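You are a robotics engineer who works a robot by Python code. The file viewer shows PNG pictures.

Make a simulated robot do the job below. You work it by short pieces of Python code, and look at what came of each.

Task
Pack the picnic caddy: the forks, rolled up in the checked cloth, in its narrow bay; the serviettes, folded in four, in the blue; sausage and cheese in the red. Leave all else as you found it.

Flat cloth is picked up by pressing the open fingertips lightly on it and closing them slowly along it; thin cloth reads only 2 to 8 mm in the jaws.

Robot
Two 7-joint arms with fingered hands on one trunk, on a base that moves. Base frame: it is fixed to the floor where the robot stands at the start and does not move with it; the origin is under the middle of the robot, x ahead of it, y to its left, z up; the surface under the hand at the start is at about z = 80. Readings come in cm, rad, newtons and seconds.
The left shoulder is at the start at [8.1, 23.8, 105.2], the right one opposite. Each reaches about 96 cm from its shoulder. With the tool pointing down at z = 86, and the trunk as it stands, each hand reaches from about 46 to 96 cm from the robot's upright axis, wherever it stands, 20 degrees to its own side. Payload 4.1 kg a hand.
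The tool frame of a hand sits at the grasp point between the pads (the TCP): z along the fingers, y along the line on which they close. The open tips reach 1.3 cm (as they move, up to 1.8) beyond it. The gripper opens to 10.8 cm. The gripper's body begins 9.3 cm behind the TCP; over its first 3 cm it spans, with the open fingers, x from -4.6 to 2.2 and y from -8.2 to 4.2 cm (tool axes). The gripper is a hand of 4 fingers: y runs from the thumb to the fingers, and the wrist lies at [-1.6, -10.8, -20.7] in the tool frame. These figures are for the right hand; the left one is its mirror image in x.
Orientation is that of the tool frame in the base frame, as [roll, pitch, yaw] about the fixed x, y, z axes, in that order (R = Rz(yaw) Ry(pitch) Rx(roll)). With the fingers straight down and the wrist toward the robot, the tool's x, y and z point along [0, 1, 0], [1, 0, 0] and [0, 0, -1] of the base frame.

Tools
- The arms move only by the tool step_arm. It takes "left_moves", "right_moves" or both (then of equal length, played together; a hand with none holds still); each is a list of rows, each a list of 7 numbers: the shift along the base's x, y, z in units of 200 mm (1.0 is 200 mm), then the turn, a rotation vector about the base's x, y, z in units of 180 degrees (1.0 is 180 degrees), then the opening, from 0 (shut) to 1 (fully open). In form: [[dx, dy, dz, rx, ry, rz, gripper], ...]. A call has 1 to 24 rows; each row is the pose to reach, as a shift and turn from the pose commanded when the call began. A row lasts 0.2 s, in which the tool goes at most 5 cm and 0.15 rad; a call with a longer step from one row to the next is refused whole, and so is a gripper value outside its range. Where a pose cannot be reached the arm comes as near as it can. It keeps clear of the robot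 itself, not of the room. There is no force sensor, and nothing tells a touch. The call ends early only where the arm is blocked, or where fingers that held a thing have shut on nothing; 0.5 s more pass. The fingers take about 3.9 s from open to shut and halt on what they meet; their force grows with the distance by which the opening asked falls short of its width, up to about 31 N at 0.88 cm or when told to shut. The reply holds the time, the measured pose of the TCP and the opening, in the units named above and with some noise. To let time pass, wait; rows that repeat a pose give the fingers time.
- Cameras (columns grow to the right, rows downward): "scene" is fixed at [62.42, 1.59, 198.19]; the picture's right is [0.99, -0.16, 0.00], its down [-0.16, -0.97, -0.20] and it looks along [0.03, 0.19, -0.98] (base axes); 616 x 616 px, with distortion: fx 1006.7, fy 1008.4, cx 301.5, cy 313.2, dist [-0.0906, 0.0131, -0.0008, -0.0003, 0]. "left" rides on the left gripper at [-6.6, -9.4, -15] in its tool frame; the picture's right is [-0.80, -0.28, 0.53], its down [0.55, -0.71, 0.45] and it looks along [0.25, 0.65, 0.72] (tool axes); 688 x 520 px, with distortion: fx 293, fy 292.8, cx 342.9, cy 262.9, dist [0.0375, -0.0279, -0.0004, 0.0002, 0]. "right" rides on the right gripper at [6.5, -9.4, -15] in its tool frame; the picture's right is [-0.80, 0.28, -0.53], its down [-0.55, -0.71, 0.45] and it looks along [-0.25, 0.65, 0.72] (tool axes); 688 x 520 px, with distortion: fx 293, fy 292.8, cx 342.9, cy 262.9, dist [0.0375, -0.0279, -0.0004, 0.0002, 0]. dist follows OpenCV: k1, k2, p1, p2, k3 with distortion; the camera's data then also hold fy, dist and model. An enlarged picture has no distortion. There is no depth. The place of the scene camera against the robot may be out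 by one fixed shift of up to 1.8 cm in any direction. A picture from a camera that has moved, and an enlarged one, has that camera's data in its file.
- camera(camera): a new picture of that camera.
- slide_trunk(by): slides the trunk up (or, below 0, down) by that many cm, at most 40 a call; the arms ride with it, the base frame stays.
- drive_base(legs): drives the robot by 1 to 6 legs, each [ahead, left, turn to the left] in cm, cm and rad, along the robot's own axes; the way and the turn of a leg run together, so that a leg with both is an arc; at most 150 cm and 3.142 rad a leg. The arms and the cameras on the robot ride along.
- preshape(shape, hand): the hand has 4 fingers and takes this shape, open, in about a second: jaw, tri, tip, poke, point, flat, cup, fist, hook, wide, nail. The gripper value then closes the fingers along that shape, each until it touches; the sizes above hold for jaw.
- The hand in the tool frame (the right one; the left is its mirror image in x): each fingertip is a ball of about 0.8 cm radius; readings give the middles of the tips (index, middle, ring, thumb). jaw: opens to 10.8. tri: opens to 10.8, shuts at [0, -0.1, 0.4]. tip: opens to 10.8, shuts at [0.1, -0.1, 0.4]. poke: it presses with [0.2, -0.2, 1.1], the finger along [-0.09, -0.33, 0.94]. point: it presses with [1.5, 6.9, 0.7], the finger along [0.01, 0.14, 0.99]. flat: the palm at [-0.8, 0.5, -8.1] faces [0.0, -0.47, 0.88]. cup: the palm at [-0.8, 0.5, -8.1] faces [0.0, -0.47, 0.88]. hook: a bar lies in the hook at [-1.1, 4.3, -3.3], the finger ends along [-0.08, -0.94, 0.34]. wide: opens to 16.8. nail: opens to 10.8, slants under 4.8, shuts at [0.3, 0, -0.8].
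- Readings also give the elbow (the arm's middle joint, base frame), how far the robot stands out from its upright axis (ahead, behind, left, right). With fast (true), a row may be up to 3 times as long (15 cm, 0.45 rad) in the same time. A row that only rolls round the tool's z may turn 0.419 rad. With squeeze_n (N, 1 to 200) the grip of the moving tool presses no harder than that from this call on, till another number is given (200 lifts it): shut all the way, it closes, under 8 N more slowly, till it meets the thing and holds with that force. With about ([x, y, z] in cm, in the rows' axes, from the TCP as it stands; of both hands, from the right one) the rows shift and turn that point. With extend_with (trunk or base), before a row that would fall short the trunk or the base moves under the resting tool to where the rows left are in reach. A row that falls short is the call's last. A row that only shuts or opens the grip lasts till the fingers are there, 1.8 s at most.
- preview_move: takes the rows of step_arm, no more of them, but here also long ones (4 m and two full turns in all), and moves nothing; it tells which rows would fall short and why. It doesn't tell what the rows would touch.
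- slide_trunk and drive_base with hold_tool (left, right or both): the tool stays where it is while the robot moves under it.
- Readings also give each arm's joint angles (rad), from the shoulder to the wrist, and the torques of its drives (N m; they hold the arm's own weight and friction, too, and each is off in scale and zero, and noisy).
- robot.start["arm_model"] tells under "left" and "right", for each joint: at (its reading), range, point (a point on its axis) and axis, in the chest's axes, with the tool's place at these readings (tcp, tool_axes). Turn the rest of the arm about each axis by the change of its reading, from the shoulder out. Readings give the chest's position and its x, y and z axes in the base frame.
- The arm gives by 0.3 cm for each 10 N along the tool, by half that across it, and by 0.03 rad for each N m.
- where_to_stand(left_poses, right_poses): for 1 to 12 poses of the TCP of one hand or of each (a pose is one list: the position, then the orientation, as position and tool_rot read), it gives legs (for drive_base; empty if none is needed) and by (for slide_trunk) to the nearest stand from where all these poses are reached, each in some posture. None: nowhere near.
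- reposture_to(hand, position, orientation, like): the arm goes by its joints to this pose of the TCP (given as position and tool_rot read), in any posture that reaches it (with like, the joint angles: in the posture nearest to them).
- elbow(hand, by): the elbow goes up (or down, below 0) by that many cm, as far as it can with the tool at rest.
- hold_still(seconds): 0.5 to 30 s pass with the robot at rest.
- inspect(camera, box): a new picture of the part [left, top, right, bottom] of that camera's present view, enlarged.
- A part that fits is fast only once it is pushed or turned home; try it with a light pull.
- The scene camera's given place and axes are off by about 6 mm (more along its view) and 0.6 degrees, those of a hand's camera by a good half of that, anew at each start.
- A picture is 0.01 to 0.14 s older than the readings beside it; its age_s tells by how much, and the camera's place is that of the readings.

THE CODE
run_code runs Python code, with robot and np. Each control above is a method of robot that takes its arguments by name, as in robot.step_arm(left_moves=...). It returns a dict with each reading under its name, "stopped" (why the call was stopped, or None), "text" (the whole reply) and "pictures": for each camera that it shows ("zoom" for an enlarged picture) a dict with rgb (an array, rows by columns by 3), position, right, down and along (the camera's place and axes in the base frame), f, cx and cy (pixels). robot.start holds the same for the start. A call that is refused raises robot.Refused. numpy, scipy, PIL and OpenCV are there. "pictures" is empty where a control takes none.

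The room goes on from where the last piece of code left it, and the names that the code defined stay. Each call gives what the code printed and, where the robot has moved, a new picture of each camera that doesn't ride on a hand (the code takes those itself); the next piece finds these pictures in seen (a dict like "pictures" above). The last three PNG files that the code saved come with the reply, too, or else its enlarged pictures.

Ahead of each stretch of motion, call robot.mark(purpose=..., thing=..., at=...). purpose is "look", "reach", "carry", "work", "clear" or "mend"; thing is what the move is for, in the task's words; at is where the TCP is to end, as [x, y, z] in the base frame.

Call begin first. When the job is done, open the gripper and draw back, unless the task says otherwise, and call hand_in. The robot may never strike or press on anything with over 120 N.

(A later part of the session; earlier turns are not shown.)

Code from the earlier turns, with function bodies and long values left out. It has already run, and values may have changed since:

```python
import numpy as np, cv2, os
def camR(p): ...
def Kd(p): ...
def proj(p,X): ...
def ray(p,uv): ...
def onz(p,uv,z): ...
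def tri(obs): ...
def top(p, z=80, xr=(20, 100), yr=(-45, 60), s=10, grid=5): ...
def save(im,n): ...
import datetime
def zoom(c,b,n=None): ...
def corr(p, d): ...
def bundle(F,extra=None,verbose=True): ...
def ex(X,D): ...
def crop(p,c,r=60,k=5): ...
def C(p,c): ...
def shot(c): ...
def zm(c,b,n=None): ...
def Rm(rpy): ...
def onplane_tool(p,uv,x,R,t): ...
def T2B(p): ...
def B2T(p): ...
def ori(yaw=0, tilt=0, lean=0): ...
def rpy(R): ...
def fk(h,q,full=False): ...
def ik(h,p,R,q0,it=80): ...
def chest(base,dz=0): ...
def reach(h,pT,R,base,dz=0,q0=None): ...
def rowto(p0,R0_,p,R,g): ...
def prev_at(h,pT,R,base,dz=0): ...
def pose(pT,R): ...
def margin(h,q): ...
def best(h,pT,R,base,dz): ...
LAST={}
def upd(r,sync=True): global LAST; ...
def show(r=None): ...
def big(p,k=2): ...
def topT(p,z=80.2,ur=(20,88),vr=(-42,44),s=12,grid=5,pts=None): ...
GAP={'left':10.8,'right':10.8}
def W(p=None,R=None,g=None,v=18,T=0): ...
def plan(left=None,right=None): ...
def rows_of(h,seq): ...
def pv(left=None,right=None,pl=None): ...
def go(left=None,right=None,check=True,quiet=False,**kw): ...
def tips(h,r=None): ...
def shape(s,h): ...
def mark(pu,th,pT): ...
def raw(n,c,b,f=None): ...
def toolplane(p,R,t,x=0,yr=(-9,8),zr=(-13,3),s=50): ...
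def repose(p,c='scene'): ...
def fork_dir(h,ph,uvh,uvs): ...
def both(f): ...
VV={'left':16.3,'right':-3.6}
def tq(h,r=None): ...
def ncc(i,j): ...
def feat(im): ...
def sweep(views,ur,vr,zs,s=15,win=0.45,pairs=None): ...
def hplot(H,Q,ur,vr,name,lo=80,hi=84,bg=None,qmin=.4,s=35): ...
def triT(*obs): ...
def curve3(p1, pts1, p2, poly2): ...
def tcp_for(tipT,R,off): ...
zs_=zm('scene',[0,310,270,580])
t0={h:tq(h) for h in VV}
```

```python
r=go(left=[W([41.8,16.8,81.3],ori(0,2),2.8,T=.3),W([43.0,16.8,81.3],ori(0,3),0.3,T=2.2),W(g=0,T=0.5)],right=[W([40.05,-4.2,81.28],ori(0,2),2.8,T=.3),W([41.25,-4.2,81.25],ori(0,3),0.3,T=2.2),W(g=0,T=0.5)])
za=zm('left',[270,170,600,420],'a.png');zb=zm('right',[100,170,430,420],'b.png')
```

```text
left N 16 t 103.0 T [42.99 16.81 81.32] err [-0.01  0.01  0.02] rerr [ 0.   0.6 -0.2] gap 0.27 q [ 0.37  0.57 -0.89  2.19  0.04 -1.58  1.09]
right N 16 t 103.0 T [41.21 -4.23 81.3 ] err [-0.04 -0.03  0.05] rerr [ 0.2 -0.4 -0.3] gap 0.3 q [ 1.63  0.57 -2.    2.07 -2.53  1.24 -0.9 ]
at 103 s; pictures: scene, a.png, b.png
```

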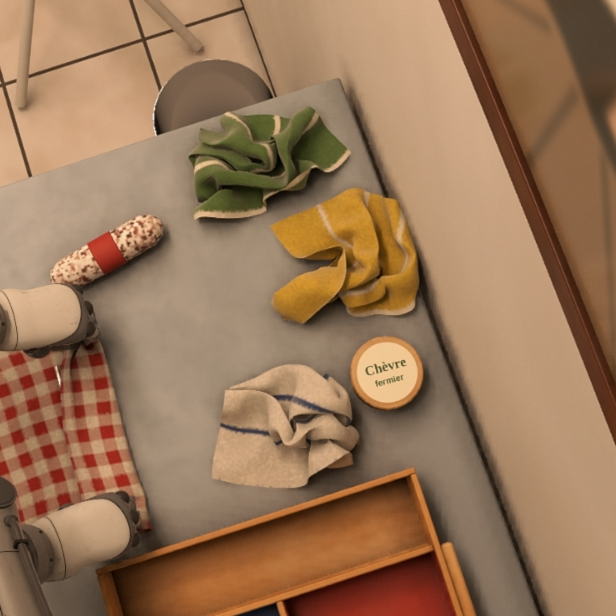

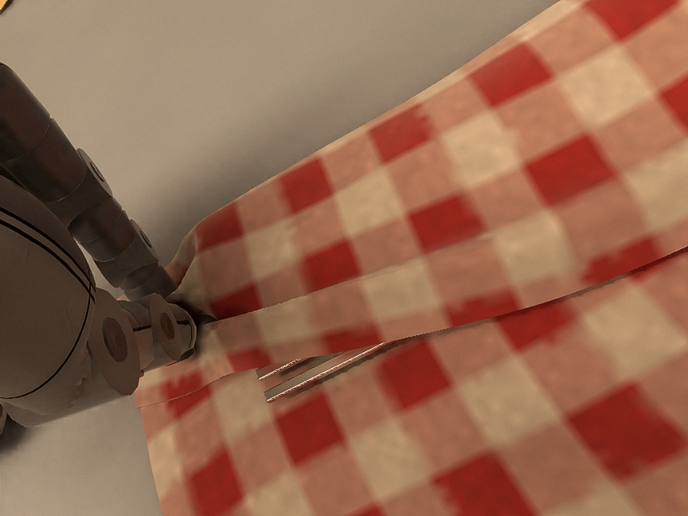

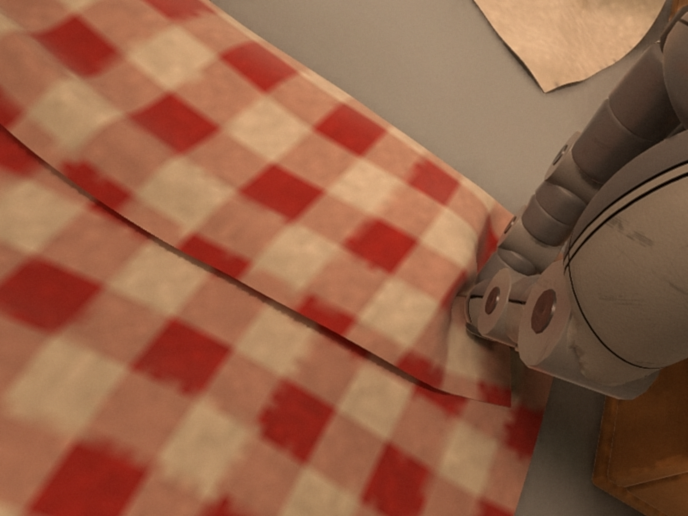

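```python
mark('mend','checked cloth',[48.8,16.8,83])
r=go(left=[W([44,16.9,83.6],ori(0,0),v=5),W([46.5,16.9,84.4],ori(0,-5),v=5)],right=[W([42.6,-4.3,83.6],ori(0,0),v=5),W([45.8,-4.3,84.6],ori(0,-5),v=5)])
za=zm('left',[270,170,688,485],'a.png');zb=zm('right',[10,170,430,485],'b.png');zs_=zm('scene',[0,310,240,550],'c.png');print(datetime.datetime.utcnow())
```

```text
time: 105.0
left_position: [41.35, 24.21, 83.94]
left_tool_rot: [-3.103, -0.005, 1.736]
left_finger_gap: 0.1
left_shape: tip
left_fingertips: [[-0.2, 0.64, 0.46], [0.91, -0.29, -6.35], [2.74, -0.36, -7.11], [-0.18, -0.58, 0.12]]
left_joint angles: [0.457, 0.559, -0.813, 2.178, 0.209, -1.679, 1.054]
left_joint torques: [15.07, 3.46, 6.41, 6.48, -1.42, 0.31, 0.01]
left_elbow: [8.6, 45.9, 92.0]
right_position: [43.78, 3.01, 84.08]
right_tool_rot: [-3.117, -0.002, 1.737]
right_finger_gap: 0.0
right_shape: tip
right_fingertips: [[0.15, 0.78, 0.49], [-0.91, -0.38, -5.37], [-2.75, -0.66, -6.27], [0.17, -0.47, 0.3]]
right_joint angles: [1.719, 0.63, -2.002, 1.99, -2.353, 1.063, -1.051]
right_joint torques: [29.69, 10.22, 13.71, -1.17, 0.31, 0.66, -0.09]
right_elbow: [40.6, -21.5, 130.1]
left joints allow a turn about the tool's z of: [4.538, -0.524]
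right joints allow a turn about the tool's z of: [5.061, -2.443]
trunk travel left (down, up): [-71.5, 22.5]
robot x, y, heading: [-10.26, 1.27, 0.178]
stands out: [60.0, 29.0, 49.0, 39.0]
chest position: [-9.75, 1.2, 120.81]
chest axes: [[0.9842, 0.1769, -0.0043], [-0.1769, 0.9842, -0.0002], [0.0042, 0.0009, 1.0]]
stopped in row 6 (right hand): the held thing left the tool; the commanded pose is now the measured one
Traceback (most recent call last):
  File "code54", line 3, in <module>
    r=go(left=[W([44,16.9,83.6],ori(0,0),v=5),W([46.5,16.9,84.4],ori(0,-5),v=5)],right=[W([42.6,-4.3,83.6],ori(0,0),v=5),W([45.8,-4.3,84.6],ori(0,-5),v=5)])
  File "code18", line 54, in go
    upd(r);print(r['text']);raise RuntimeError('stopped: '+str(r['stopped']))
                            ^^^^^^^^^^^^^^^^^^^^^^^^^^^^^^^^^^^^^^^^^^^^^^^^^
RuntimeError: stopped: stopped in row 6 (right hand): the held thing left the tool; the commanded pose is now the measured one
at 105 s; pictures: scene
```

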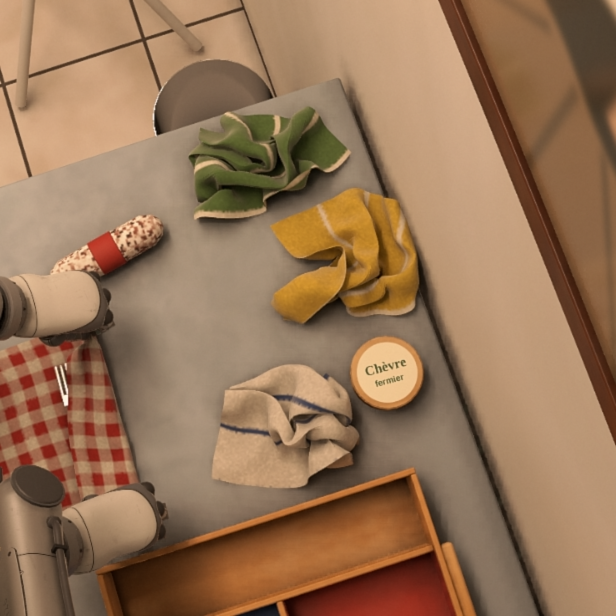

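```python
show()
za=zm('left',[270,170,688,485],'a.png'); zb=zm('right',[10,170,430,485],'b.png'); zs_=zm('scene',[0,310,240,550],'c.png')
```

```text
t 105.0 stopped stopped in row 6 (right hand): the held thing left the tool; the commanded pose is now the measured one base [-10.26, 1.27, 0.178] chest z 120.81
left T [44.83 16.92 83.94] rot [-3.103, -0.005, 1.736] gap 0.1 q [ 0.46  0.56 -0.81  2.18  0.21 -1.68  1.05] elbow [16. 44. 92.]
right T [43.66 -4.39 84.08] rot [-3.117, -0.002, 1.737] gap 0.0 q [ 1.72  0.63 -2.    1.99 -2.35  1.06 -1.05] elbow [ 36. -28. 130.]
at 108 s; pictures: a.png, b.png, c.png
```

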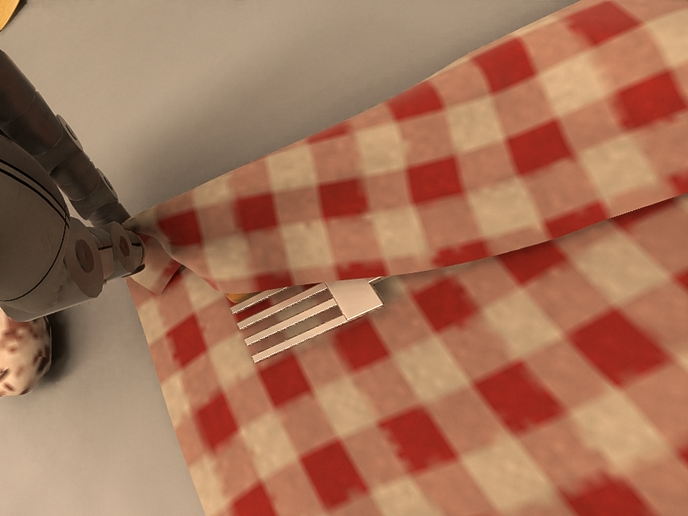

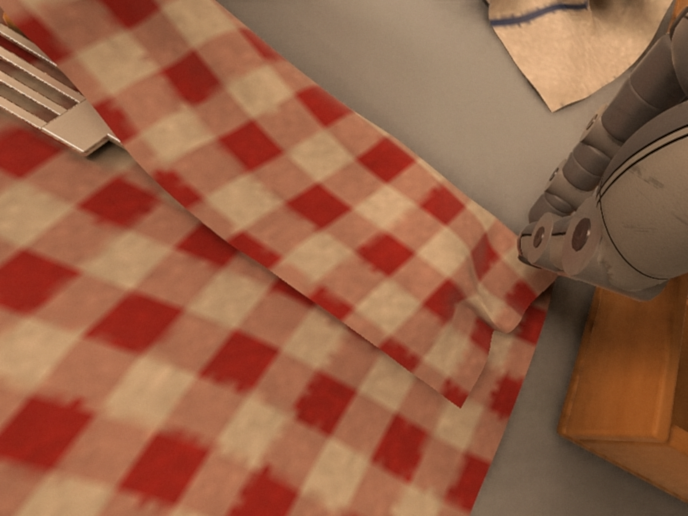

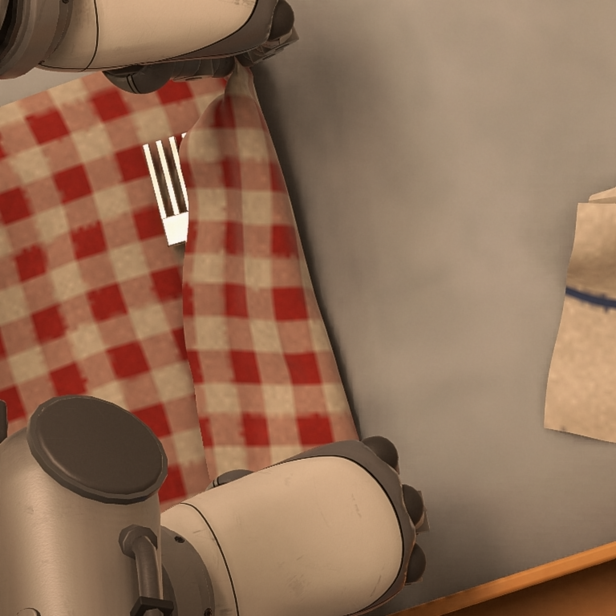

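```python
print(B2T(onz(zb,[(462,406),(380,350),(300,295),(200,220)],80.7)),B2T(onz(zb,[(470,290),(510,330),(490,215),(550,275)],81.2)))
save(topT(zb,z=80.9,ur=(33,48),vr=(-9,12),s=40,grid=1),'a.png')
```

```text
[[37.67 -4.85 80.7 ]
 [38.11 -1.14 80.7 ]
 [38.53  2.23 80.7 ]
 [39.19  6.28 80.7 ]] [[41.42 -3.15 81.2 ]
 [40.8  -5.41 81.2 ]
 [44.84 -2.57 81.2 ]
 [43.84 -6.32 81.2 ]]
at 108 s; pictures: a.png
```

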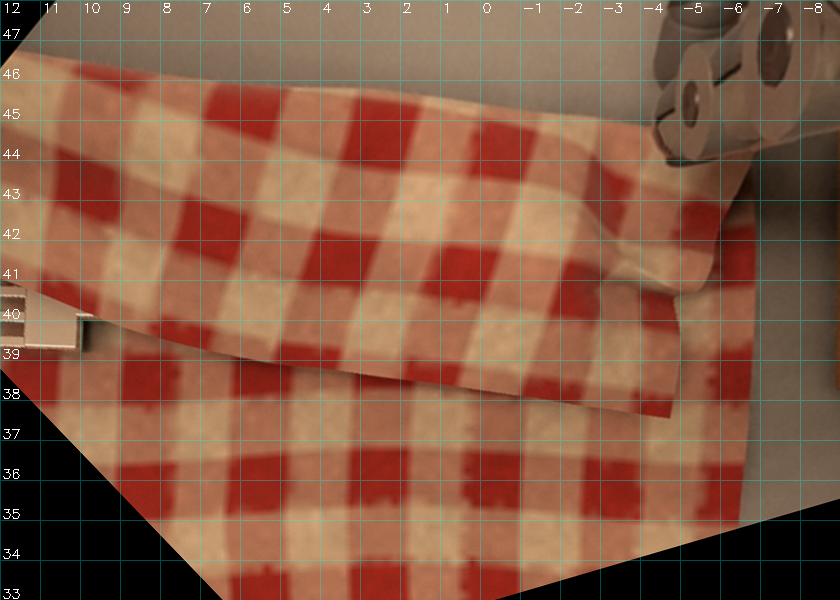

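```python
GAP['left']=0;GAP['right']=0
mark('mend','checked cloth',[41.8,-3.7,81.15])
r=go(right=[W([41.2,-3.8,83.6],ori(0,2),3.0,v=5),W([40.6,-3.7,81.17],v=3)])
r=go(right=[W([41.7,-3.7,81.1],ori(0,2),0.3,T=2.4),W(g=0,T=0.5)])
print(r['right_fingertips'])
zb=zm('right',[100,170,430,420],'a.png')
```

```text
right N 11 t 111.0 T [40.52 -3.71 81.39] err [-0.08 -0.01  0.22] rerr [-0.  -0.1 -0.1] gap 3.08 q [ 1.64  0.56 -2.    2.06 -2.5   1.23 -0.91]
right N 16 t 115.0 T [41.6  -3.7  81.22] err [-0.1  -0.    0.12] rerr [-0.  -0.1 -0.1] gap 0.61 q [ 1.64  0.56 -2.    2.03 -2.49  1.2  -0.93]
[[0.2, 0.73, 0.37], [-0.92, -0.09, -6.41], [-2.67, -0.41, -7.1], [0.19, -0.73, 0.23]]
at 115 s; pictures: scene, a.png
```

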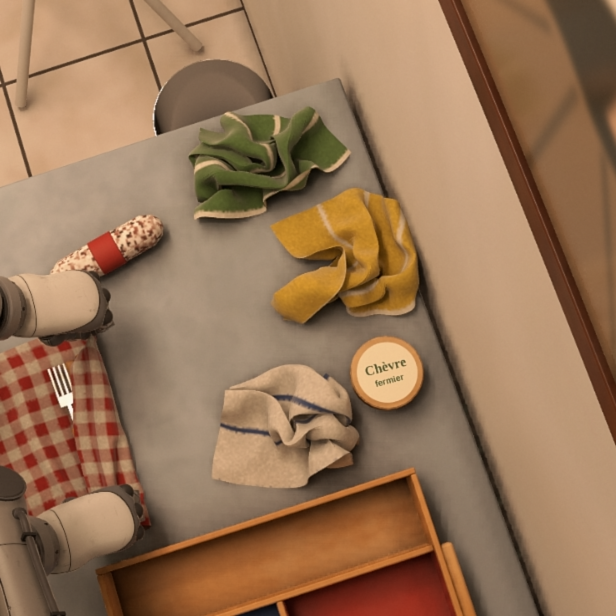

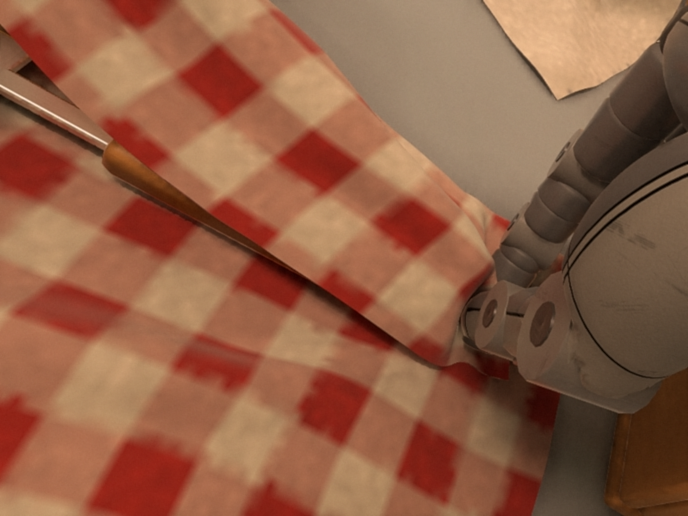

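```python
r=go(right=[W([42.6,-3.8,83.6],ori(0,0),v=4)])
zb=zm('right',[100,170,500,470],'a.png');za=zm('left',[400,60,688,280],'b.png');zs_=zm('scene',[0,310,280,590],'c.png')
```

```text
right N 5 t 119.3 T [42.61 -3.77 83.68] err [0.01 0.03 0.08] rerr [-0.  -0.4 -0.3] gap 0.36 q [ 1.7   0.61 -1.99  2.02 -2.4   1.13 -1.  ]
at 120 s; pictures: scene, a.png, b.png, c.png
```

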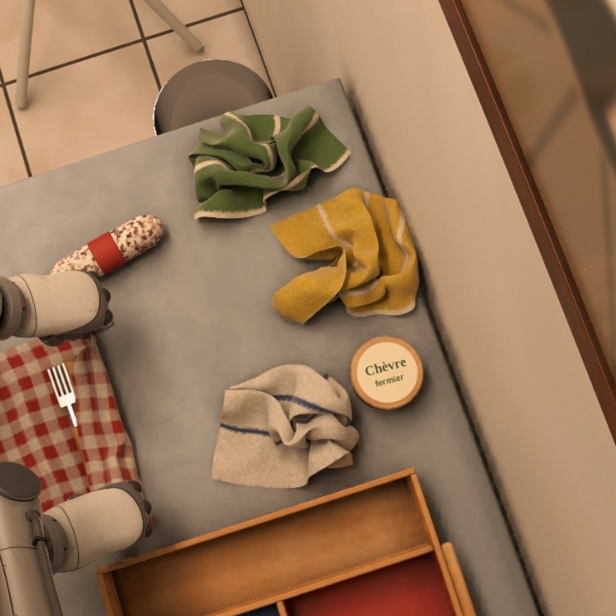

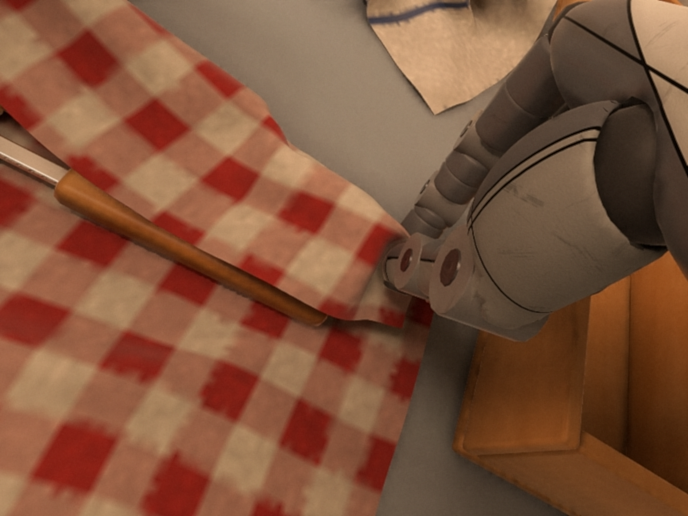

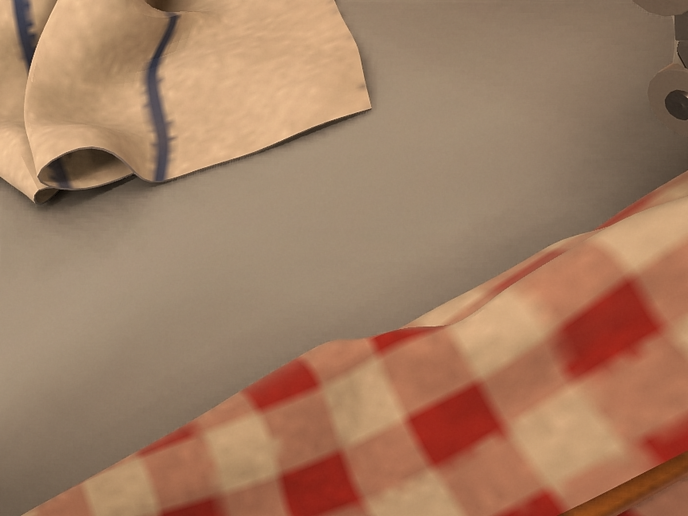

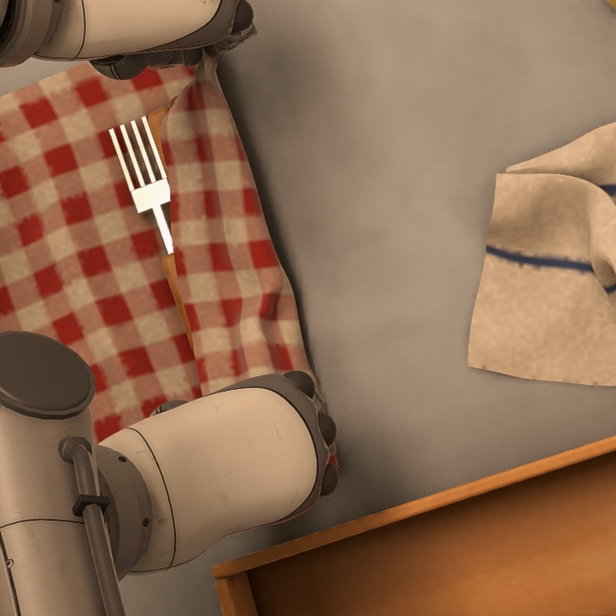

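```python
a=shot('left');b=shot('right')
save(np.hstack([topT(a,z=80.25,ur=(24,52),vr=(-10,23),s=20),topT(b,z=80.25,ur=(24,52),vr=(-10,23),s=20)]),'a.png')
save(big(a),'b.png')
```

```text
at 120 s; pictures: a.png, b.png
```

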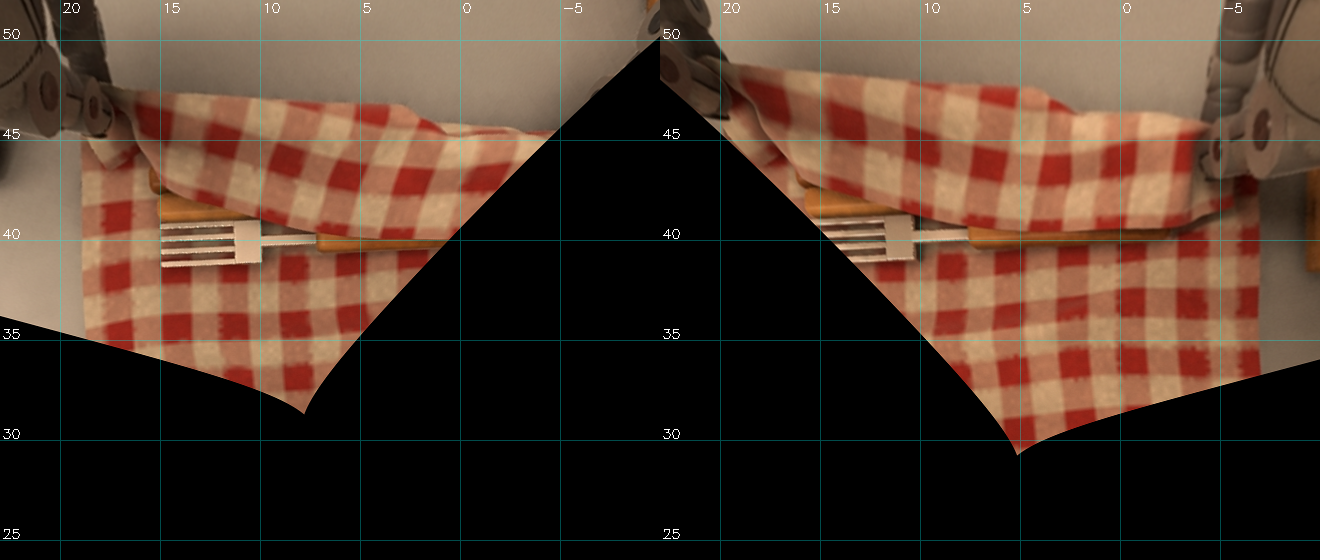

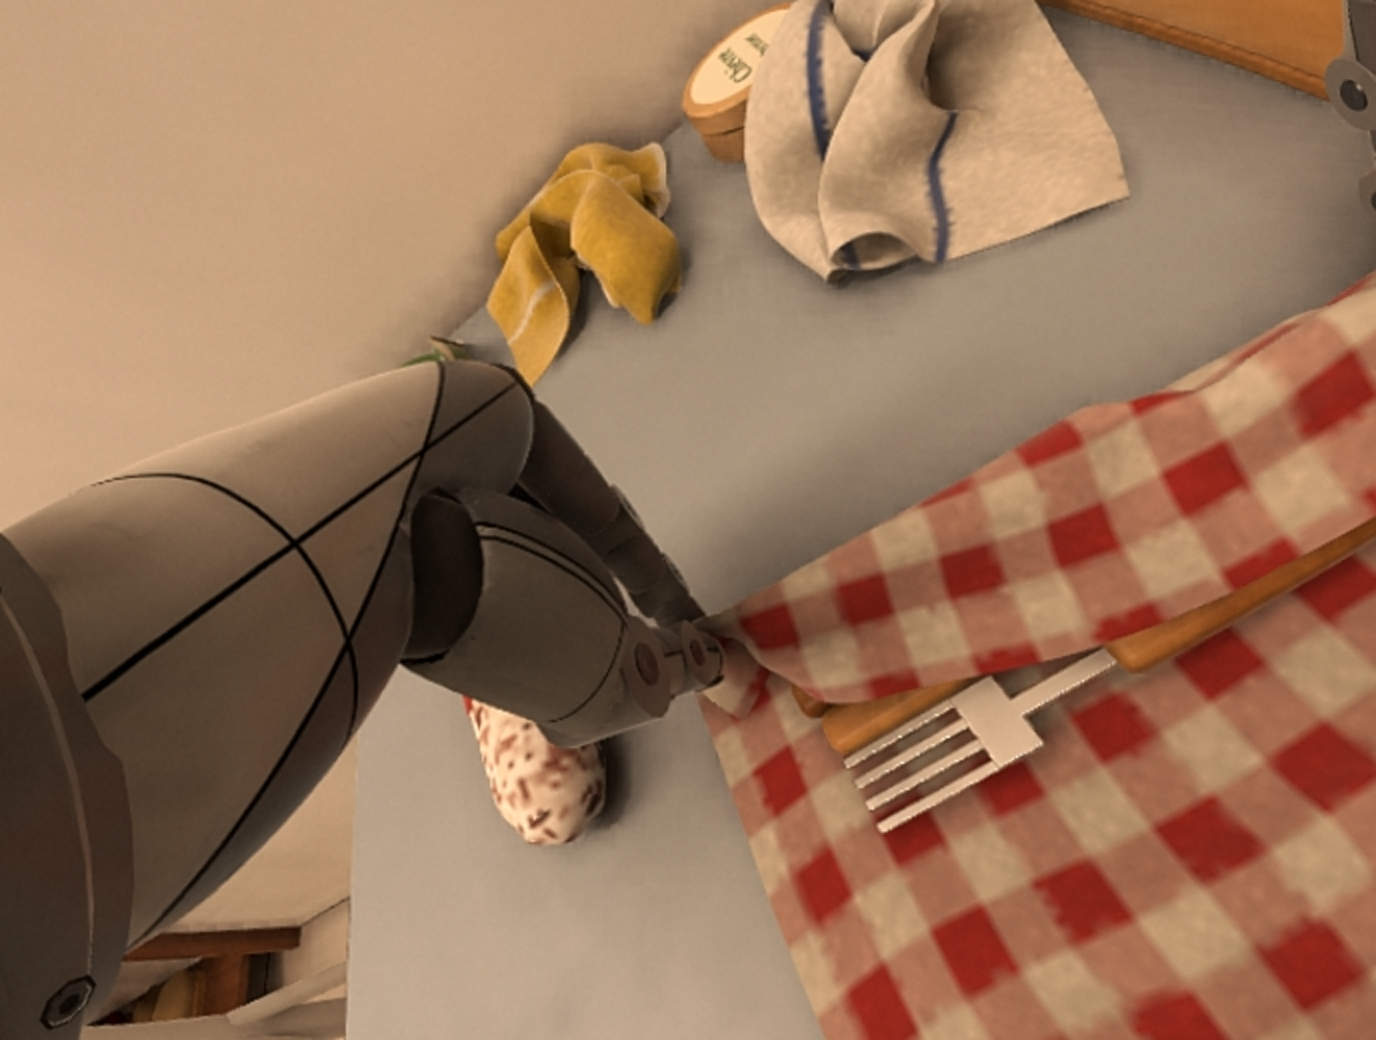

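```python
r=go(left=[W([46.8,16.9,84.2],ori(0,-4),v=4),W([49.2,16.9,82.4],ori(0,-8),v=4)],right=[W([46,-3.9,84.5],ori(0,-4),v=4),W([49.4,-3.9,82.4],ori(0,-8),v=4)])
za=zm('left',[270,170,688,485],'a.png');zb=zm('right',[10,170,430,485],'b.png');zs_=zm('scene',[0,310,240,550],'c.png')
```

```text
left N 11 t 122.4 T [49.17 16.93 82.44] err [-0.03  0.03  0.04] rerr [-0.1 -0.2 -0.1] gap 0.08 q [ 0.54  0.52 -0.76  2.    0.35 -1.64  0.99]
right N 11 t 122.4 T [49.37 -3.91 82.44] err [-0.03 -0.01  0.04] rerr [ 0.2 -0.2  0. ] gap 0.3 q [ 1.71  0.61 -2.04  1.7  -2.09  0.82 -1.37]
at 123 s; pictures: scene, a.png, b.png, c.png
```

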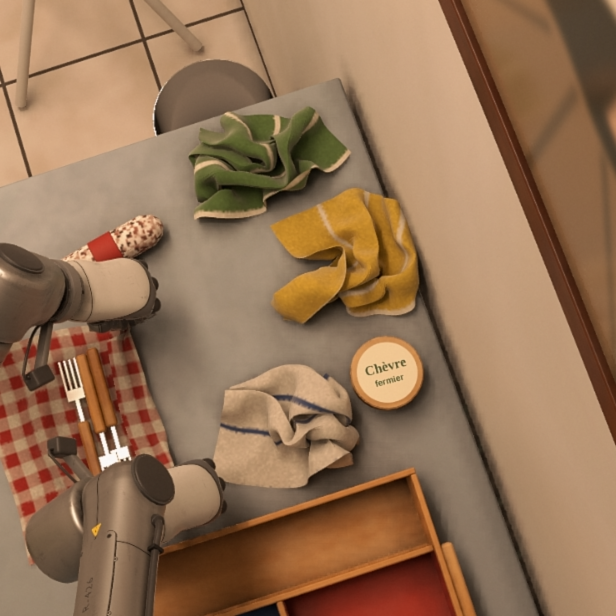

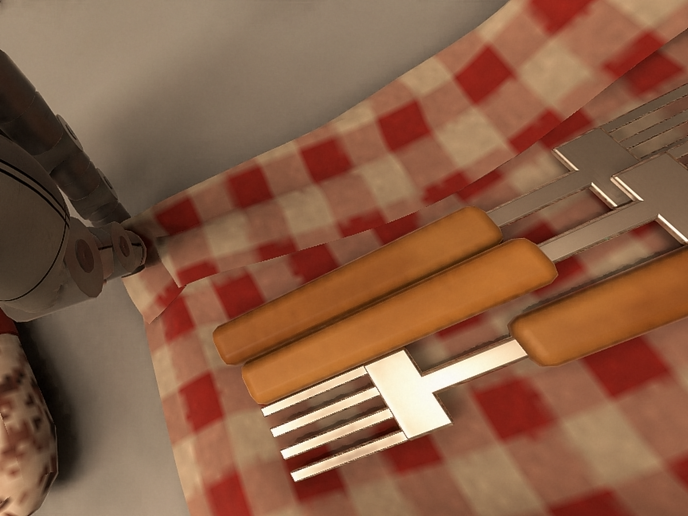

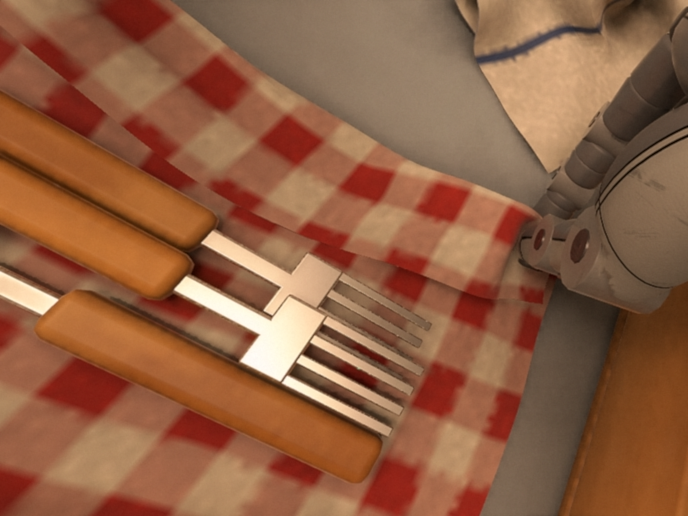

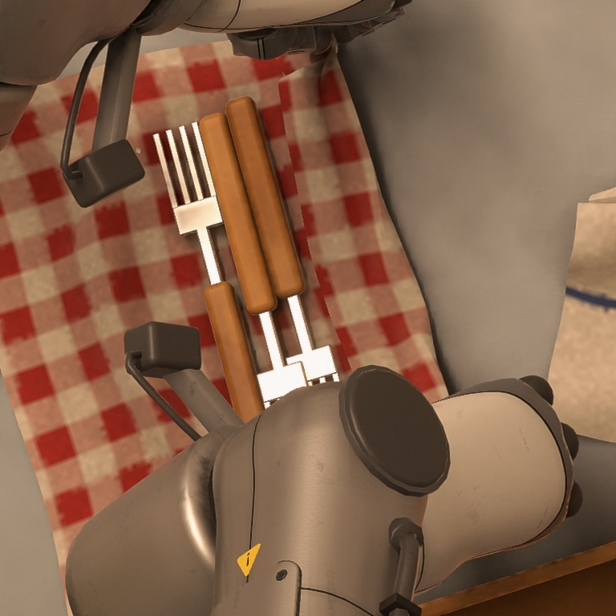

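```python
r=go(left=[W([49.9,16.9,81.7],ori(0,-5),v=3)],right=[W([50.1,-3.9,81.7],ori(0,-5),v=3)])
r=go(left=[W(g=2.0,T=.9)],right=[W(g=2.0,T=.9)],quiet=True)
mark('mend','forks',[41,3.7,85.5])
r=go(left=[W([50,17,84.5],ori(0,0),2.6,v=6),W([48.5,18,86],g=3,v=8)],right=[W([49.6,-3.5,84.8],ori(0,0),2.4,v=6),W([41,3.7,85.5],ori(0,0),2.6,v=12)])
za=zm('left',[330,130,688,400],'a.png');zb=zm('right',[130,150,490,420],'b.png')
save(np.vstack([topT(za,z=81.2,ur=(37,52),vr=(-9,21),s=35,grid=1),topT(zb,z=81.2,ur=(37,52),vr=(-9,21),s=35,grid=1)]),'c.png')
```

```text
left N 3 t 127.0 T [49.85 16.92 81.76] err [-0.05  0.02  0.06] rerr [-0.2 -0.1 -0.1] gap 0.08 q [ 0.52  0.53 -0.78  1.98  0.29 -1.58  1.  ]
right N 3 t 127.0 T [50.04 -3.9  81.75] err [-0.06 -0.    0.05] rerr [-0.3  0.  -0. ] gap 0.27 q [ 1.69  0.59 -2.03  1.7  -2.18  0.85 -1.3 ]
left N 9 t 131.9 T [48.46 18.07 86.02] err [-0.04  0.07  0.02] rerr [-0.3  0.  -0.1] gap 2.85 q [ 0.5   0.56 -0.75  2.13  0.24 -1.64  1.01]
right N 9 t 131.9 T [40.93  3.76 85.57] err [-0.07  0.06  0.07] rerr [-0.1 -0.1 -0.1] gap 2.41 q [ 1.76  0.44 -1.92  1.96 -2.27  1.19 -0.97]
at 132 s; pictures: scene, a.png, b.png, c.png
```

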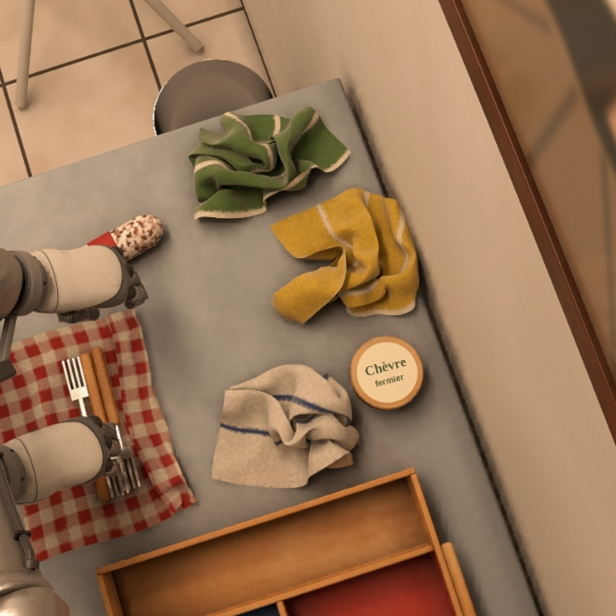

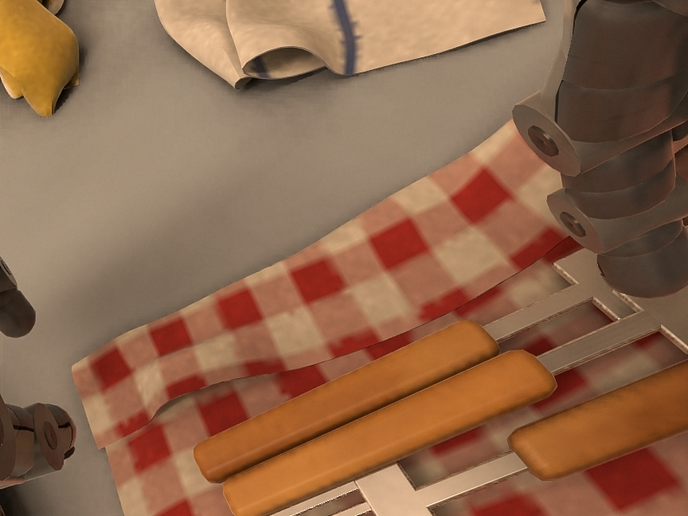

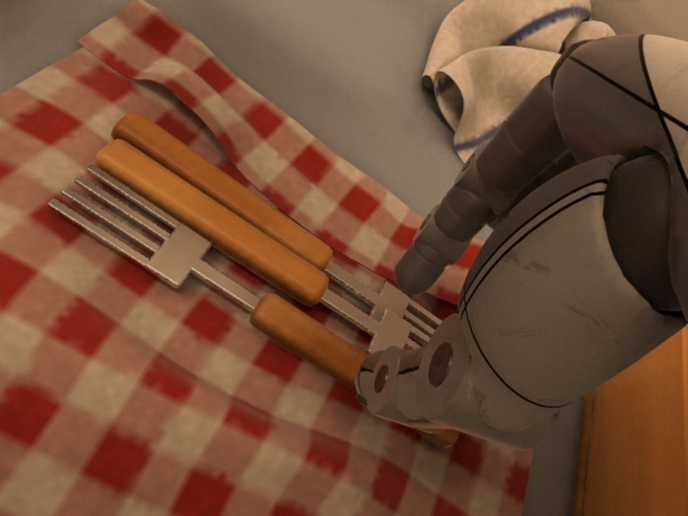

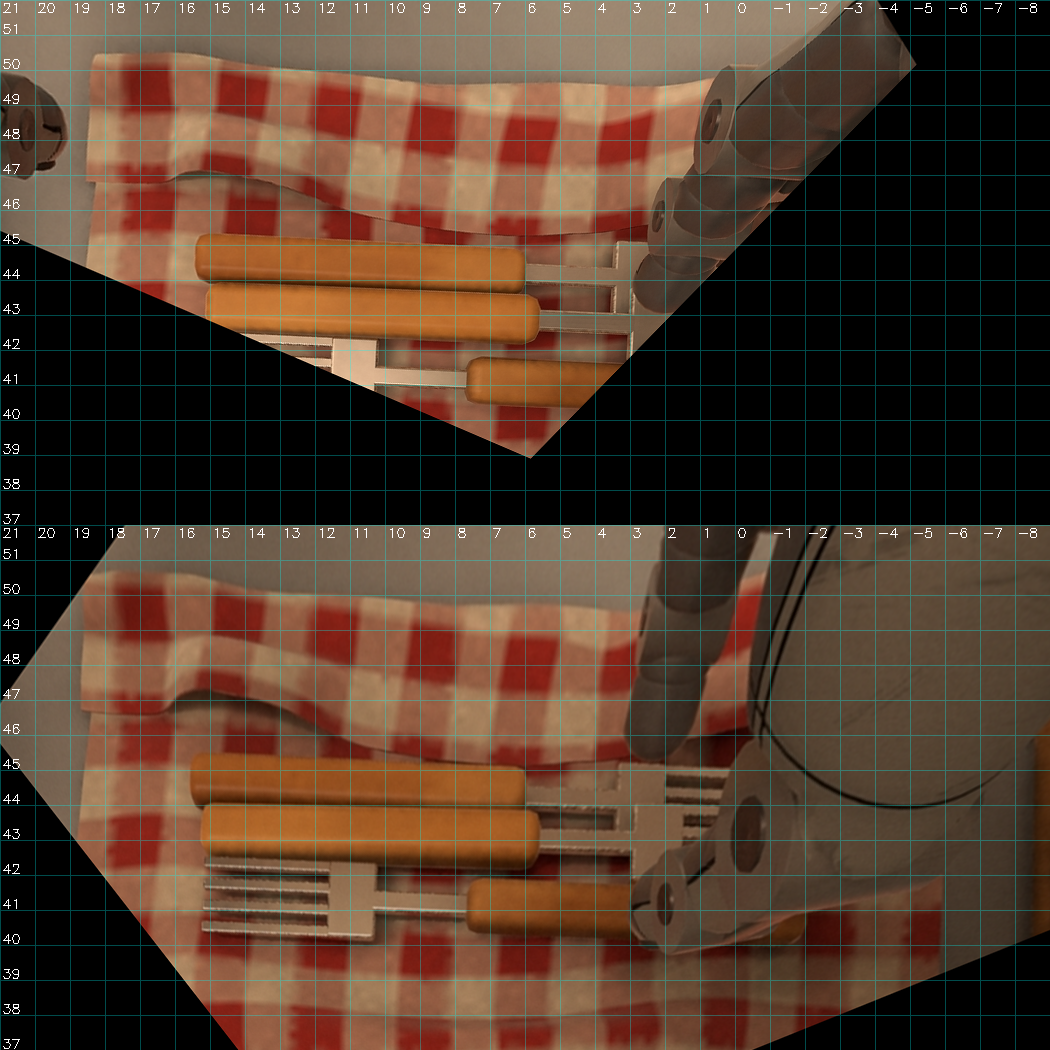

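```python
offR=LAST['right_fingertips'][0];print(offR);Rr_=ori(0,0)
T_=lambda p:tcp_for(p,Rr_,offR)
r=go(right=[W(T_([42.35,4.25,83.5]),v=5),W(T_([42.35,4.25,82.1]),v=3),W(T_([41.8,4.25,81.9]),v=1.5),W(T_([41.3,4.25,81.5]),v=1.5),W(T_([41.3,4.25,81.1]),v=1.5)])
print(tips('right')[[0,3]])
za=zm('left',[430,200,688,400],'a.png');zb=zm('right',[130,150,490,420],'b.png')
```

```text
[0.06, 1.95, 0.36]
right N 11 t 134.3 T [39.29  4.23 81.47] err [-0.06  0.04  0.01] rerr [-0.1 -0.   0. ] gap 2.43 q [ 1.68  0.37 -1.94  1.93 -2.35  1.23 -0.91]
[[41.24  4.29 81.11]
 [37.18  4.13 81.18]]
at 134 s; pictures: scene, a.png, b.png
```

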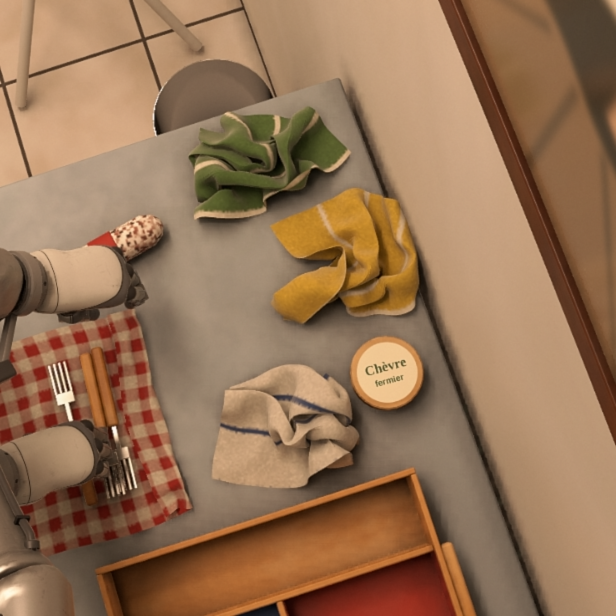

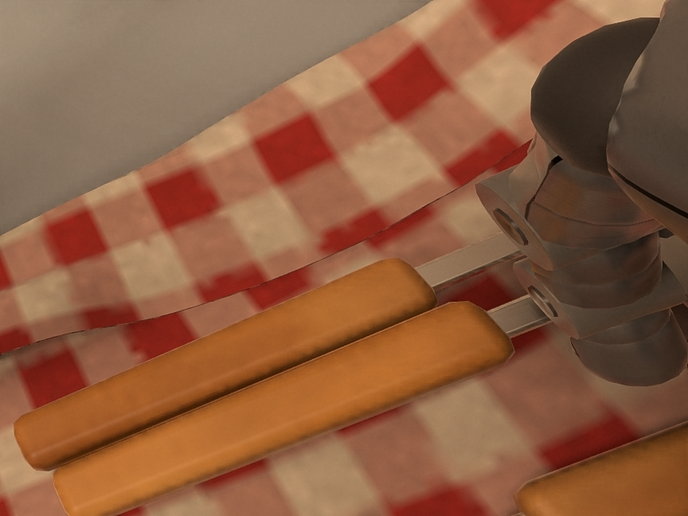

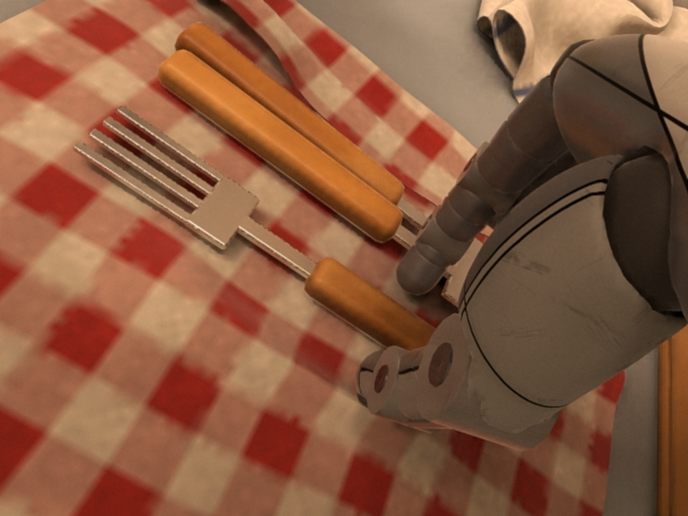

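```python
r=go(right=[W([39.35,4.2,81.52],g=0,T=1.2)],squeeze_n=12)
r=go(right=[W([39.6,4.2,83.6],v=4),W([42.5,4.2,84.2],v=5)])
za=zm('left',[330,130,688,400],'a.png');zb=zm('right',[130,150,490,420],'b.png')
zs_=zm('scene',[0,310,240,550])
save(np.vstack([topT(zs_,z=81.2,ur=(37,52),vr=(-9,21),s=35,grid=1),topT(zb,z=83.8,ur=(37,52),vr=(-9,21),s=35,grid=1)]),'c.png')
```

```text
right N 7 t 137.1 T [39.28  4.24 81.49] err [-0.07  0.04 -0.03] rerr [-0.1 -0.   0. ] gap 1.08 q [ 1.68  0.37 -1.94  1.93 -2.35  1.23 -0.91]
right N 7 t 139.0 T [42.45  4.26 84.23] err [-0.05  0.06  0.03] rerr [-0.1 -0.   0. ] gap 1.16 q [ 1.73  0.42 -1.92  1.89 -2.28  1.16 -1.01]
at 139 s; pictures: scene, a.png, b.png, c.png
```

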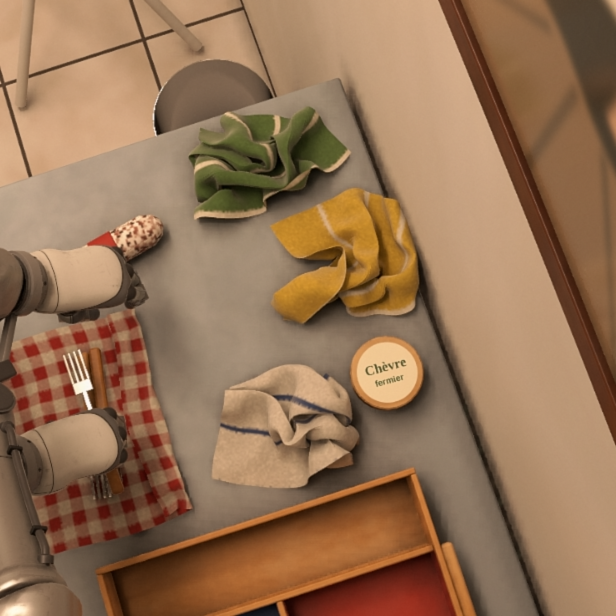

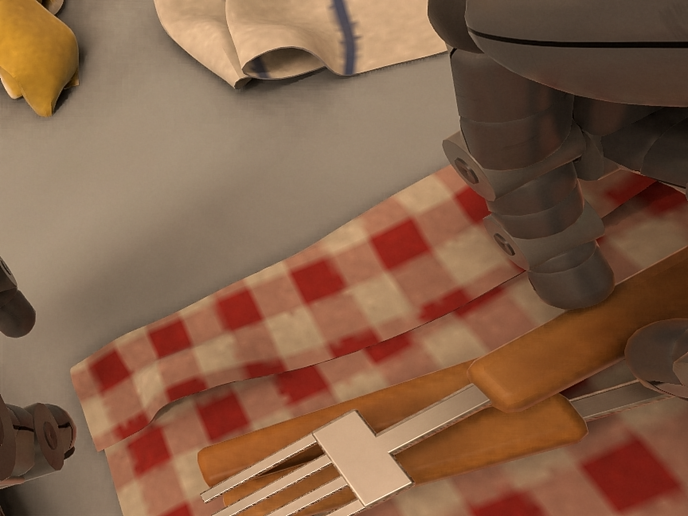

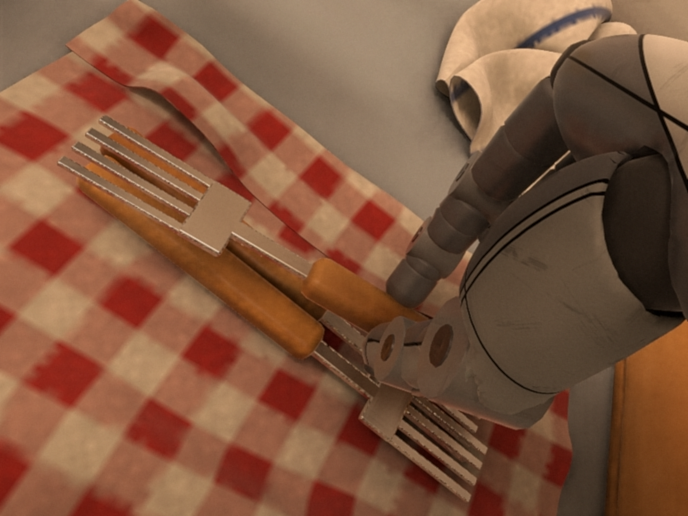

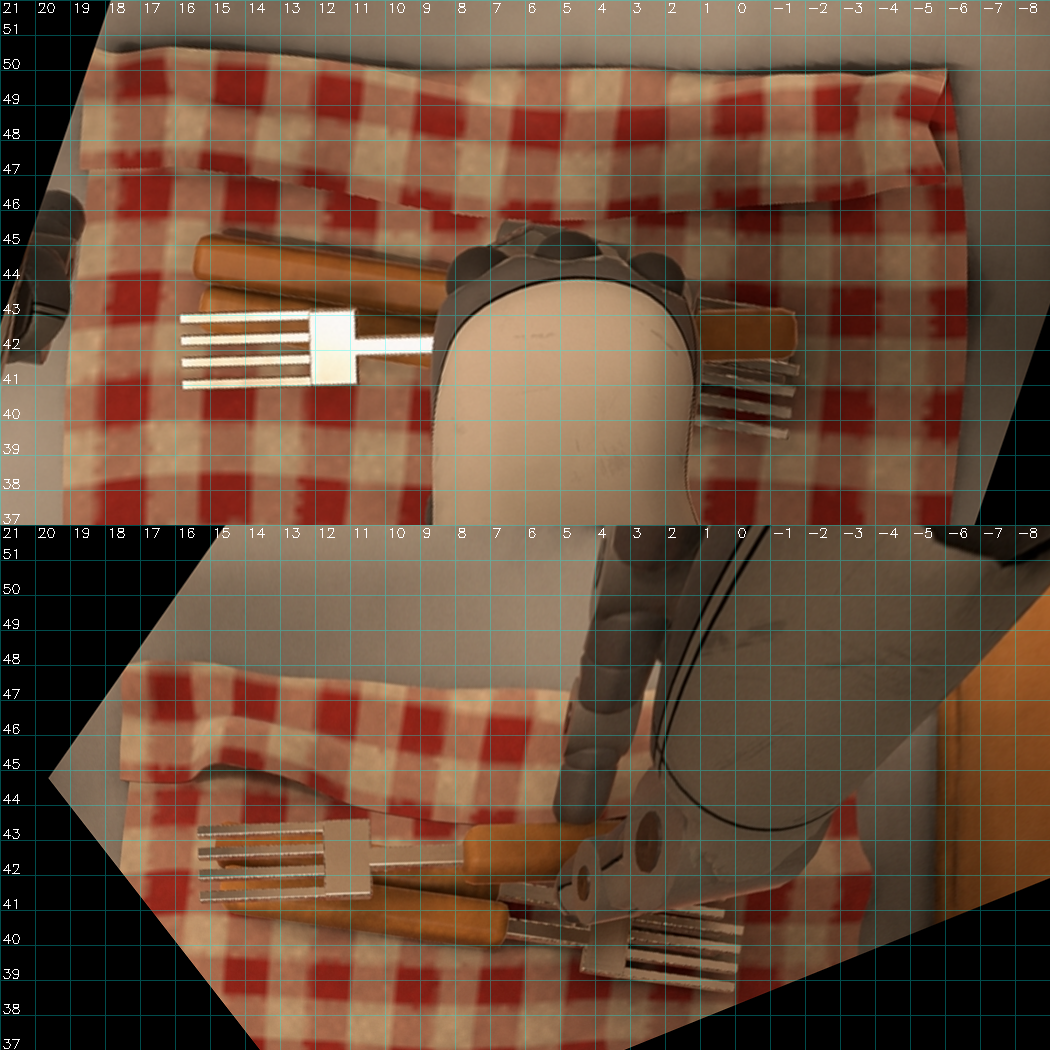

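```python
r=go(right=[W([42.3,4.2,83.4],ori(-8.5,0),v=4),W([42.3,4.2,82.7],v=2)])
r=go(right=[W(g=2.0,T=.8)],quiet=True)
r=go(right=[W([42,4,84.6],v=6),W([36.4,0.3,84],ori(0,0),v=8)])
za=zm('left',[330,130,688,400],'a.png');zb=zm('right',[130,150,490,420],'b.png')
zs_=zm('scene',[0,310,240,550])
save(np.vstack([topT(zs_,z=81.6,ur=(37,52),vr=(-9,21),s=35,grid=1),topT(zb,z=81.2,ur=(37,52),vr=(-9,21),s=35,grid=1)]),'c.png')
```

```text
right N 5 t 140.3 T [42.24  4.28 82.74] err [-0.06  0.08  0.04] rerr [-0.3 -0.3  0.2] gap 1.08 q [ 1.69  0.37 -1.91  1.84 -2.24  1.26 -0.91]
NOT MOVED: right hand would fall short: row 2 (row 2: the arm would meet the other arm; short by 0.9 cm and 0.0 rad; another posture of the arm reaches the last pose; with extend_with the robot looks for a place from which the rows are in reach)
right fingertips at the last pose, as now bent (base frame): [[37.5, 6.7, 83.6], [35.4, 5.5, 89.4], [35.4, 3.6, 90.2], [34.0, 6.0, 83.7]]
Traceback (most recent call last):
  File "code64", line 4, in <module>
    r=go(right=[W([42,4,84.6],v=6),W([36.4,0.3,84],ori(0,0),v=8)])
  File "code18", line 47, in go
    if not ok: print('NOT MOVED:',txt); raise RuntimeError('out of reach')
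                                        ^^^^^^^^^^^^^^^^^^^^^^^^^^^^^^^^^^
RuntimeError: out of reach
at 142 s; pictures: scene
```

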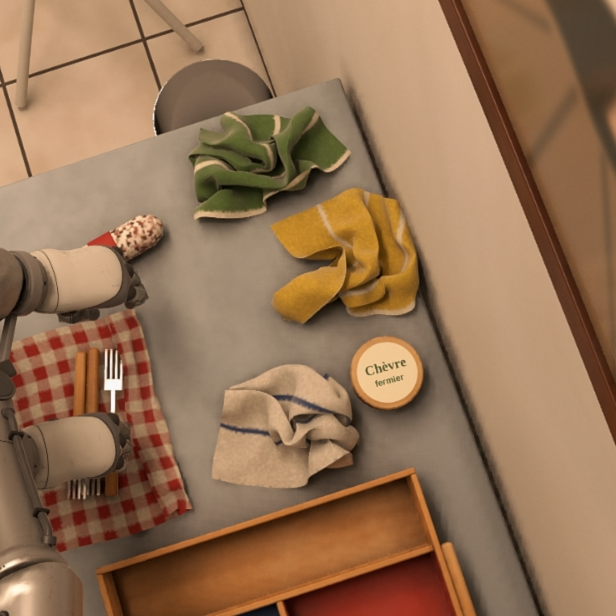

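```python
show()
za=zm('left',[330,130,688,500],'a.png');zb=zm('right',[100,150,490,450],'b.png')
zs_=zm('scene',[0,310,240,550])
save(np.vstack([topT(zs_,z=81.2,ur=(35,52),vr=(-9,21),s=30,grid=1),topT(zb,z=81.2,ur=(35,52),vr=(-9,21),s=30,grid=1)]),'c.png')
```

```text
t 142.3 stopped None base [-10.26, 1.27, 0.178] chest z 120.86
left T [48.47 18.05 86.03] rot [3.142, 0.003, 1.738] gap 2.85 q [ 0.5   0.56 -0.75  2.13  0.25 -1.64  1.01] elbow [18. 44. 93.]
right T [42.25  4.27 82.75] rot [3.136, 0.003, 1.594] gap 1.94 q [ 1.69  0.38 -1.91  1.84 -2.24  1.26 -0.91] elbow [ 38. -19. 127.]
at 142 s; pictures: a.png, b.png, c.png
```

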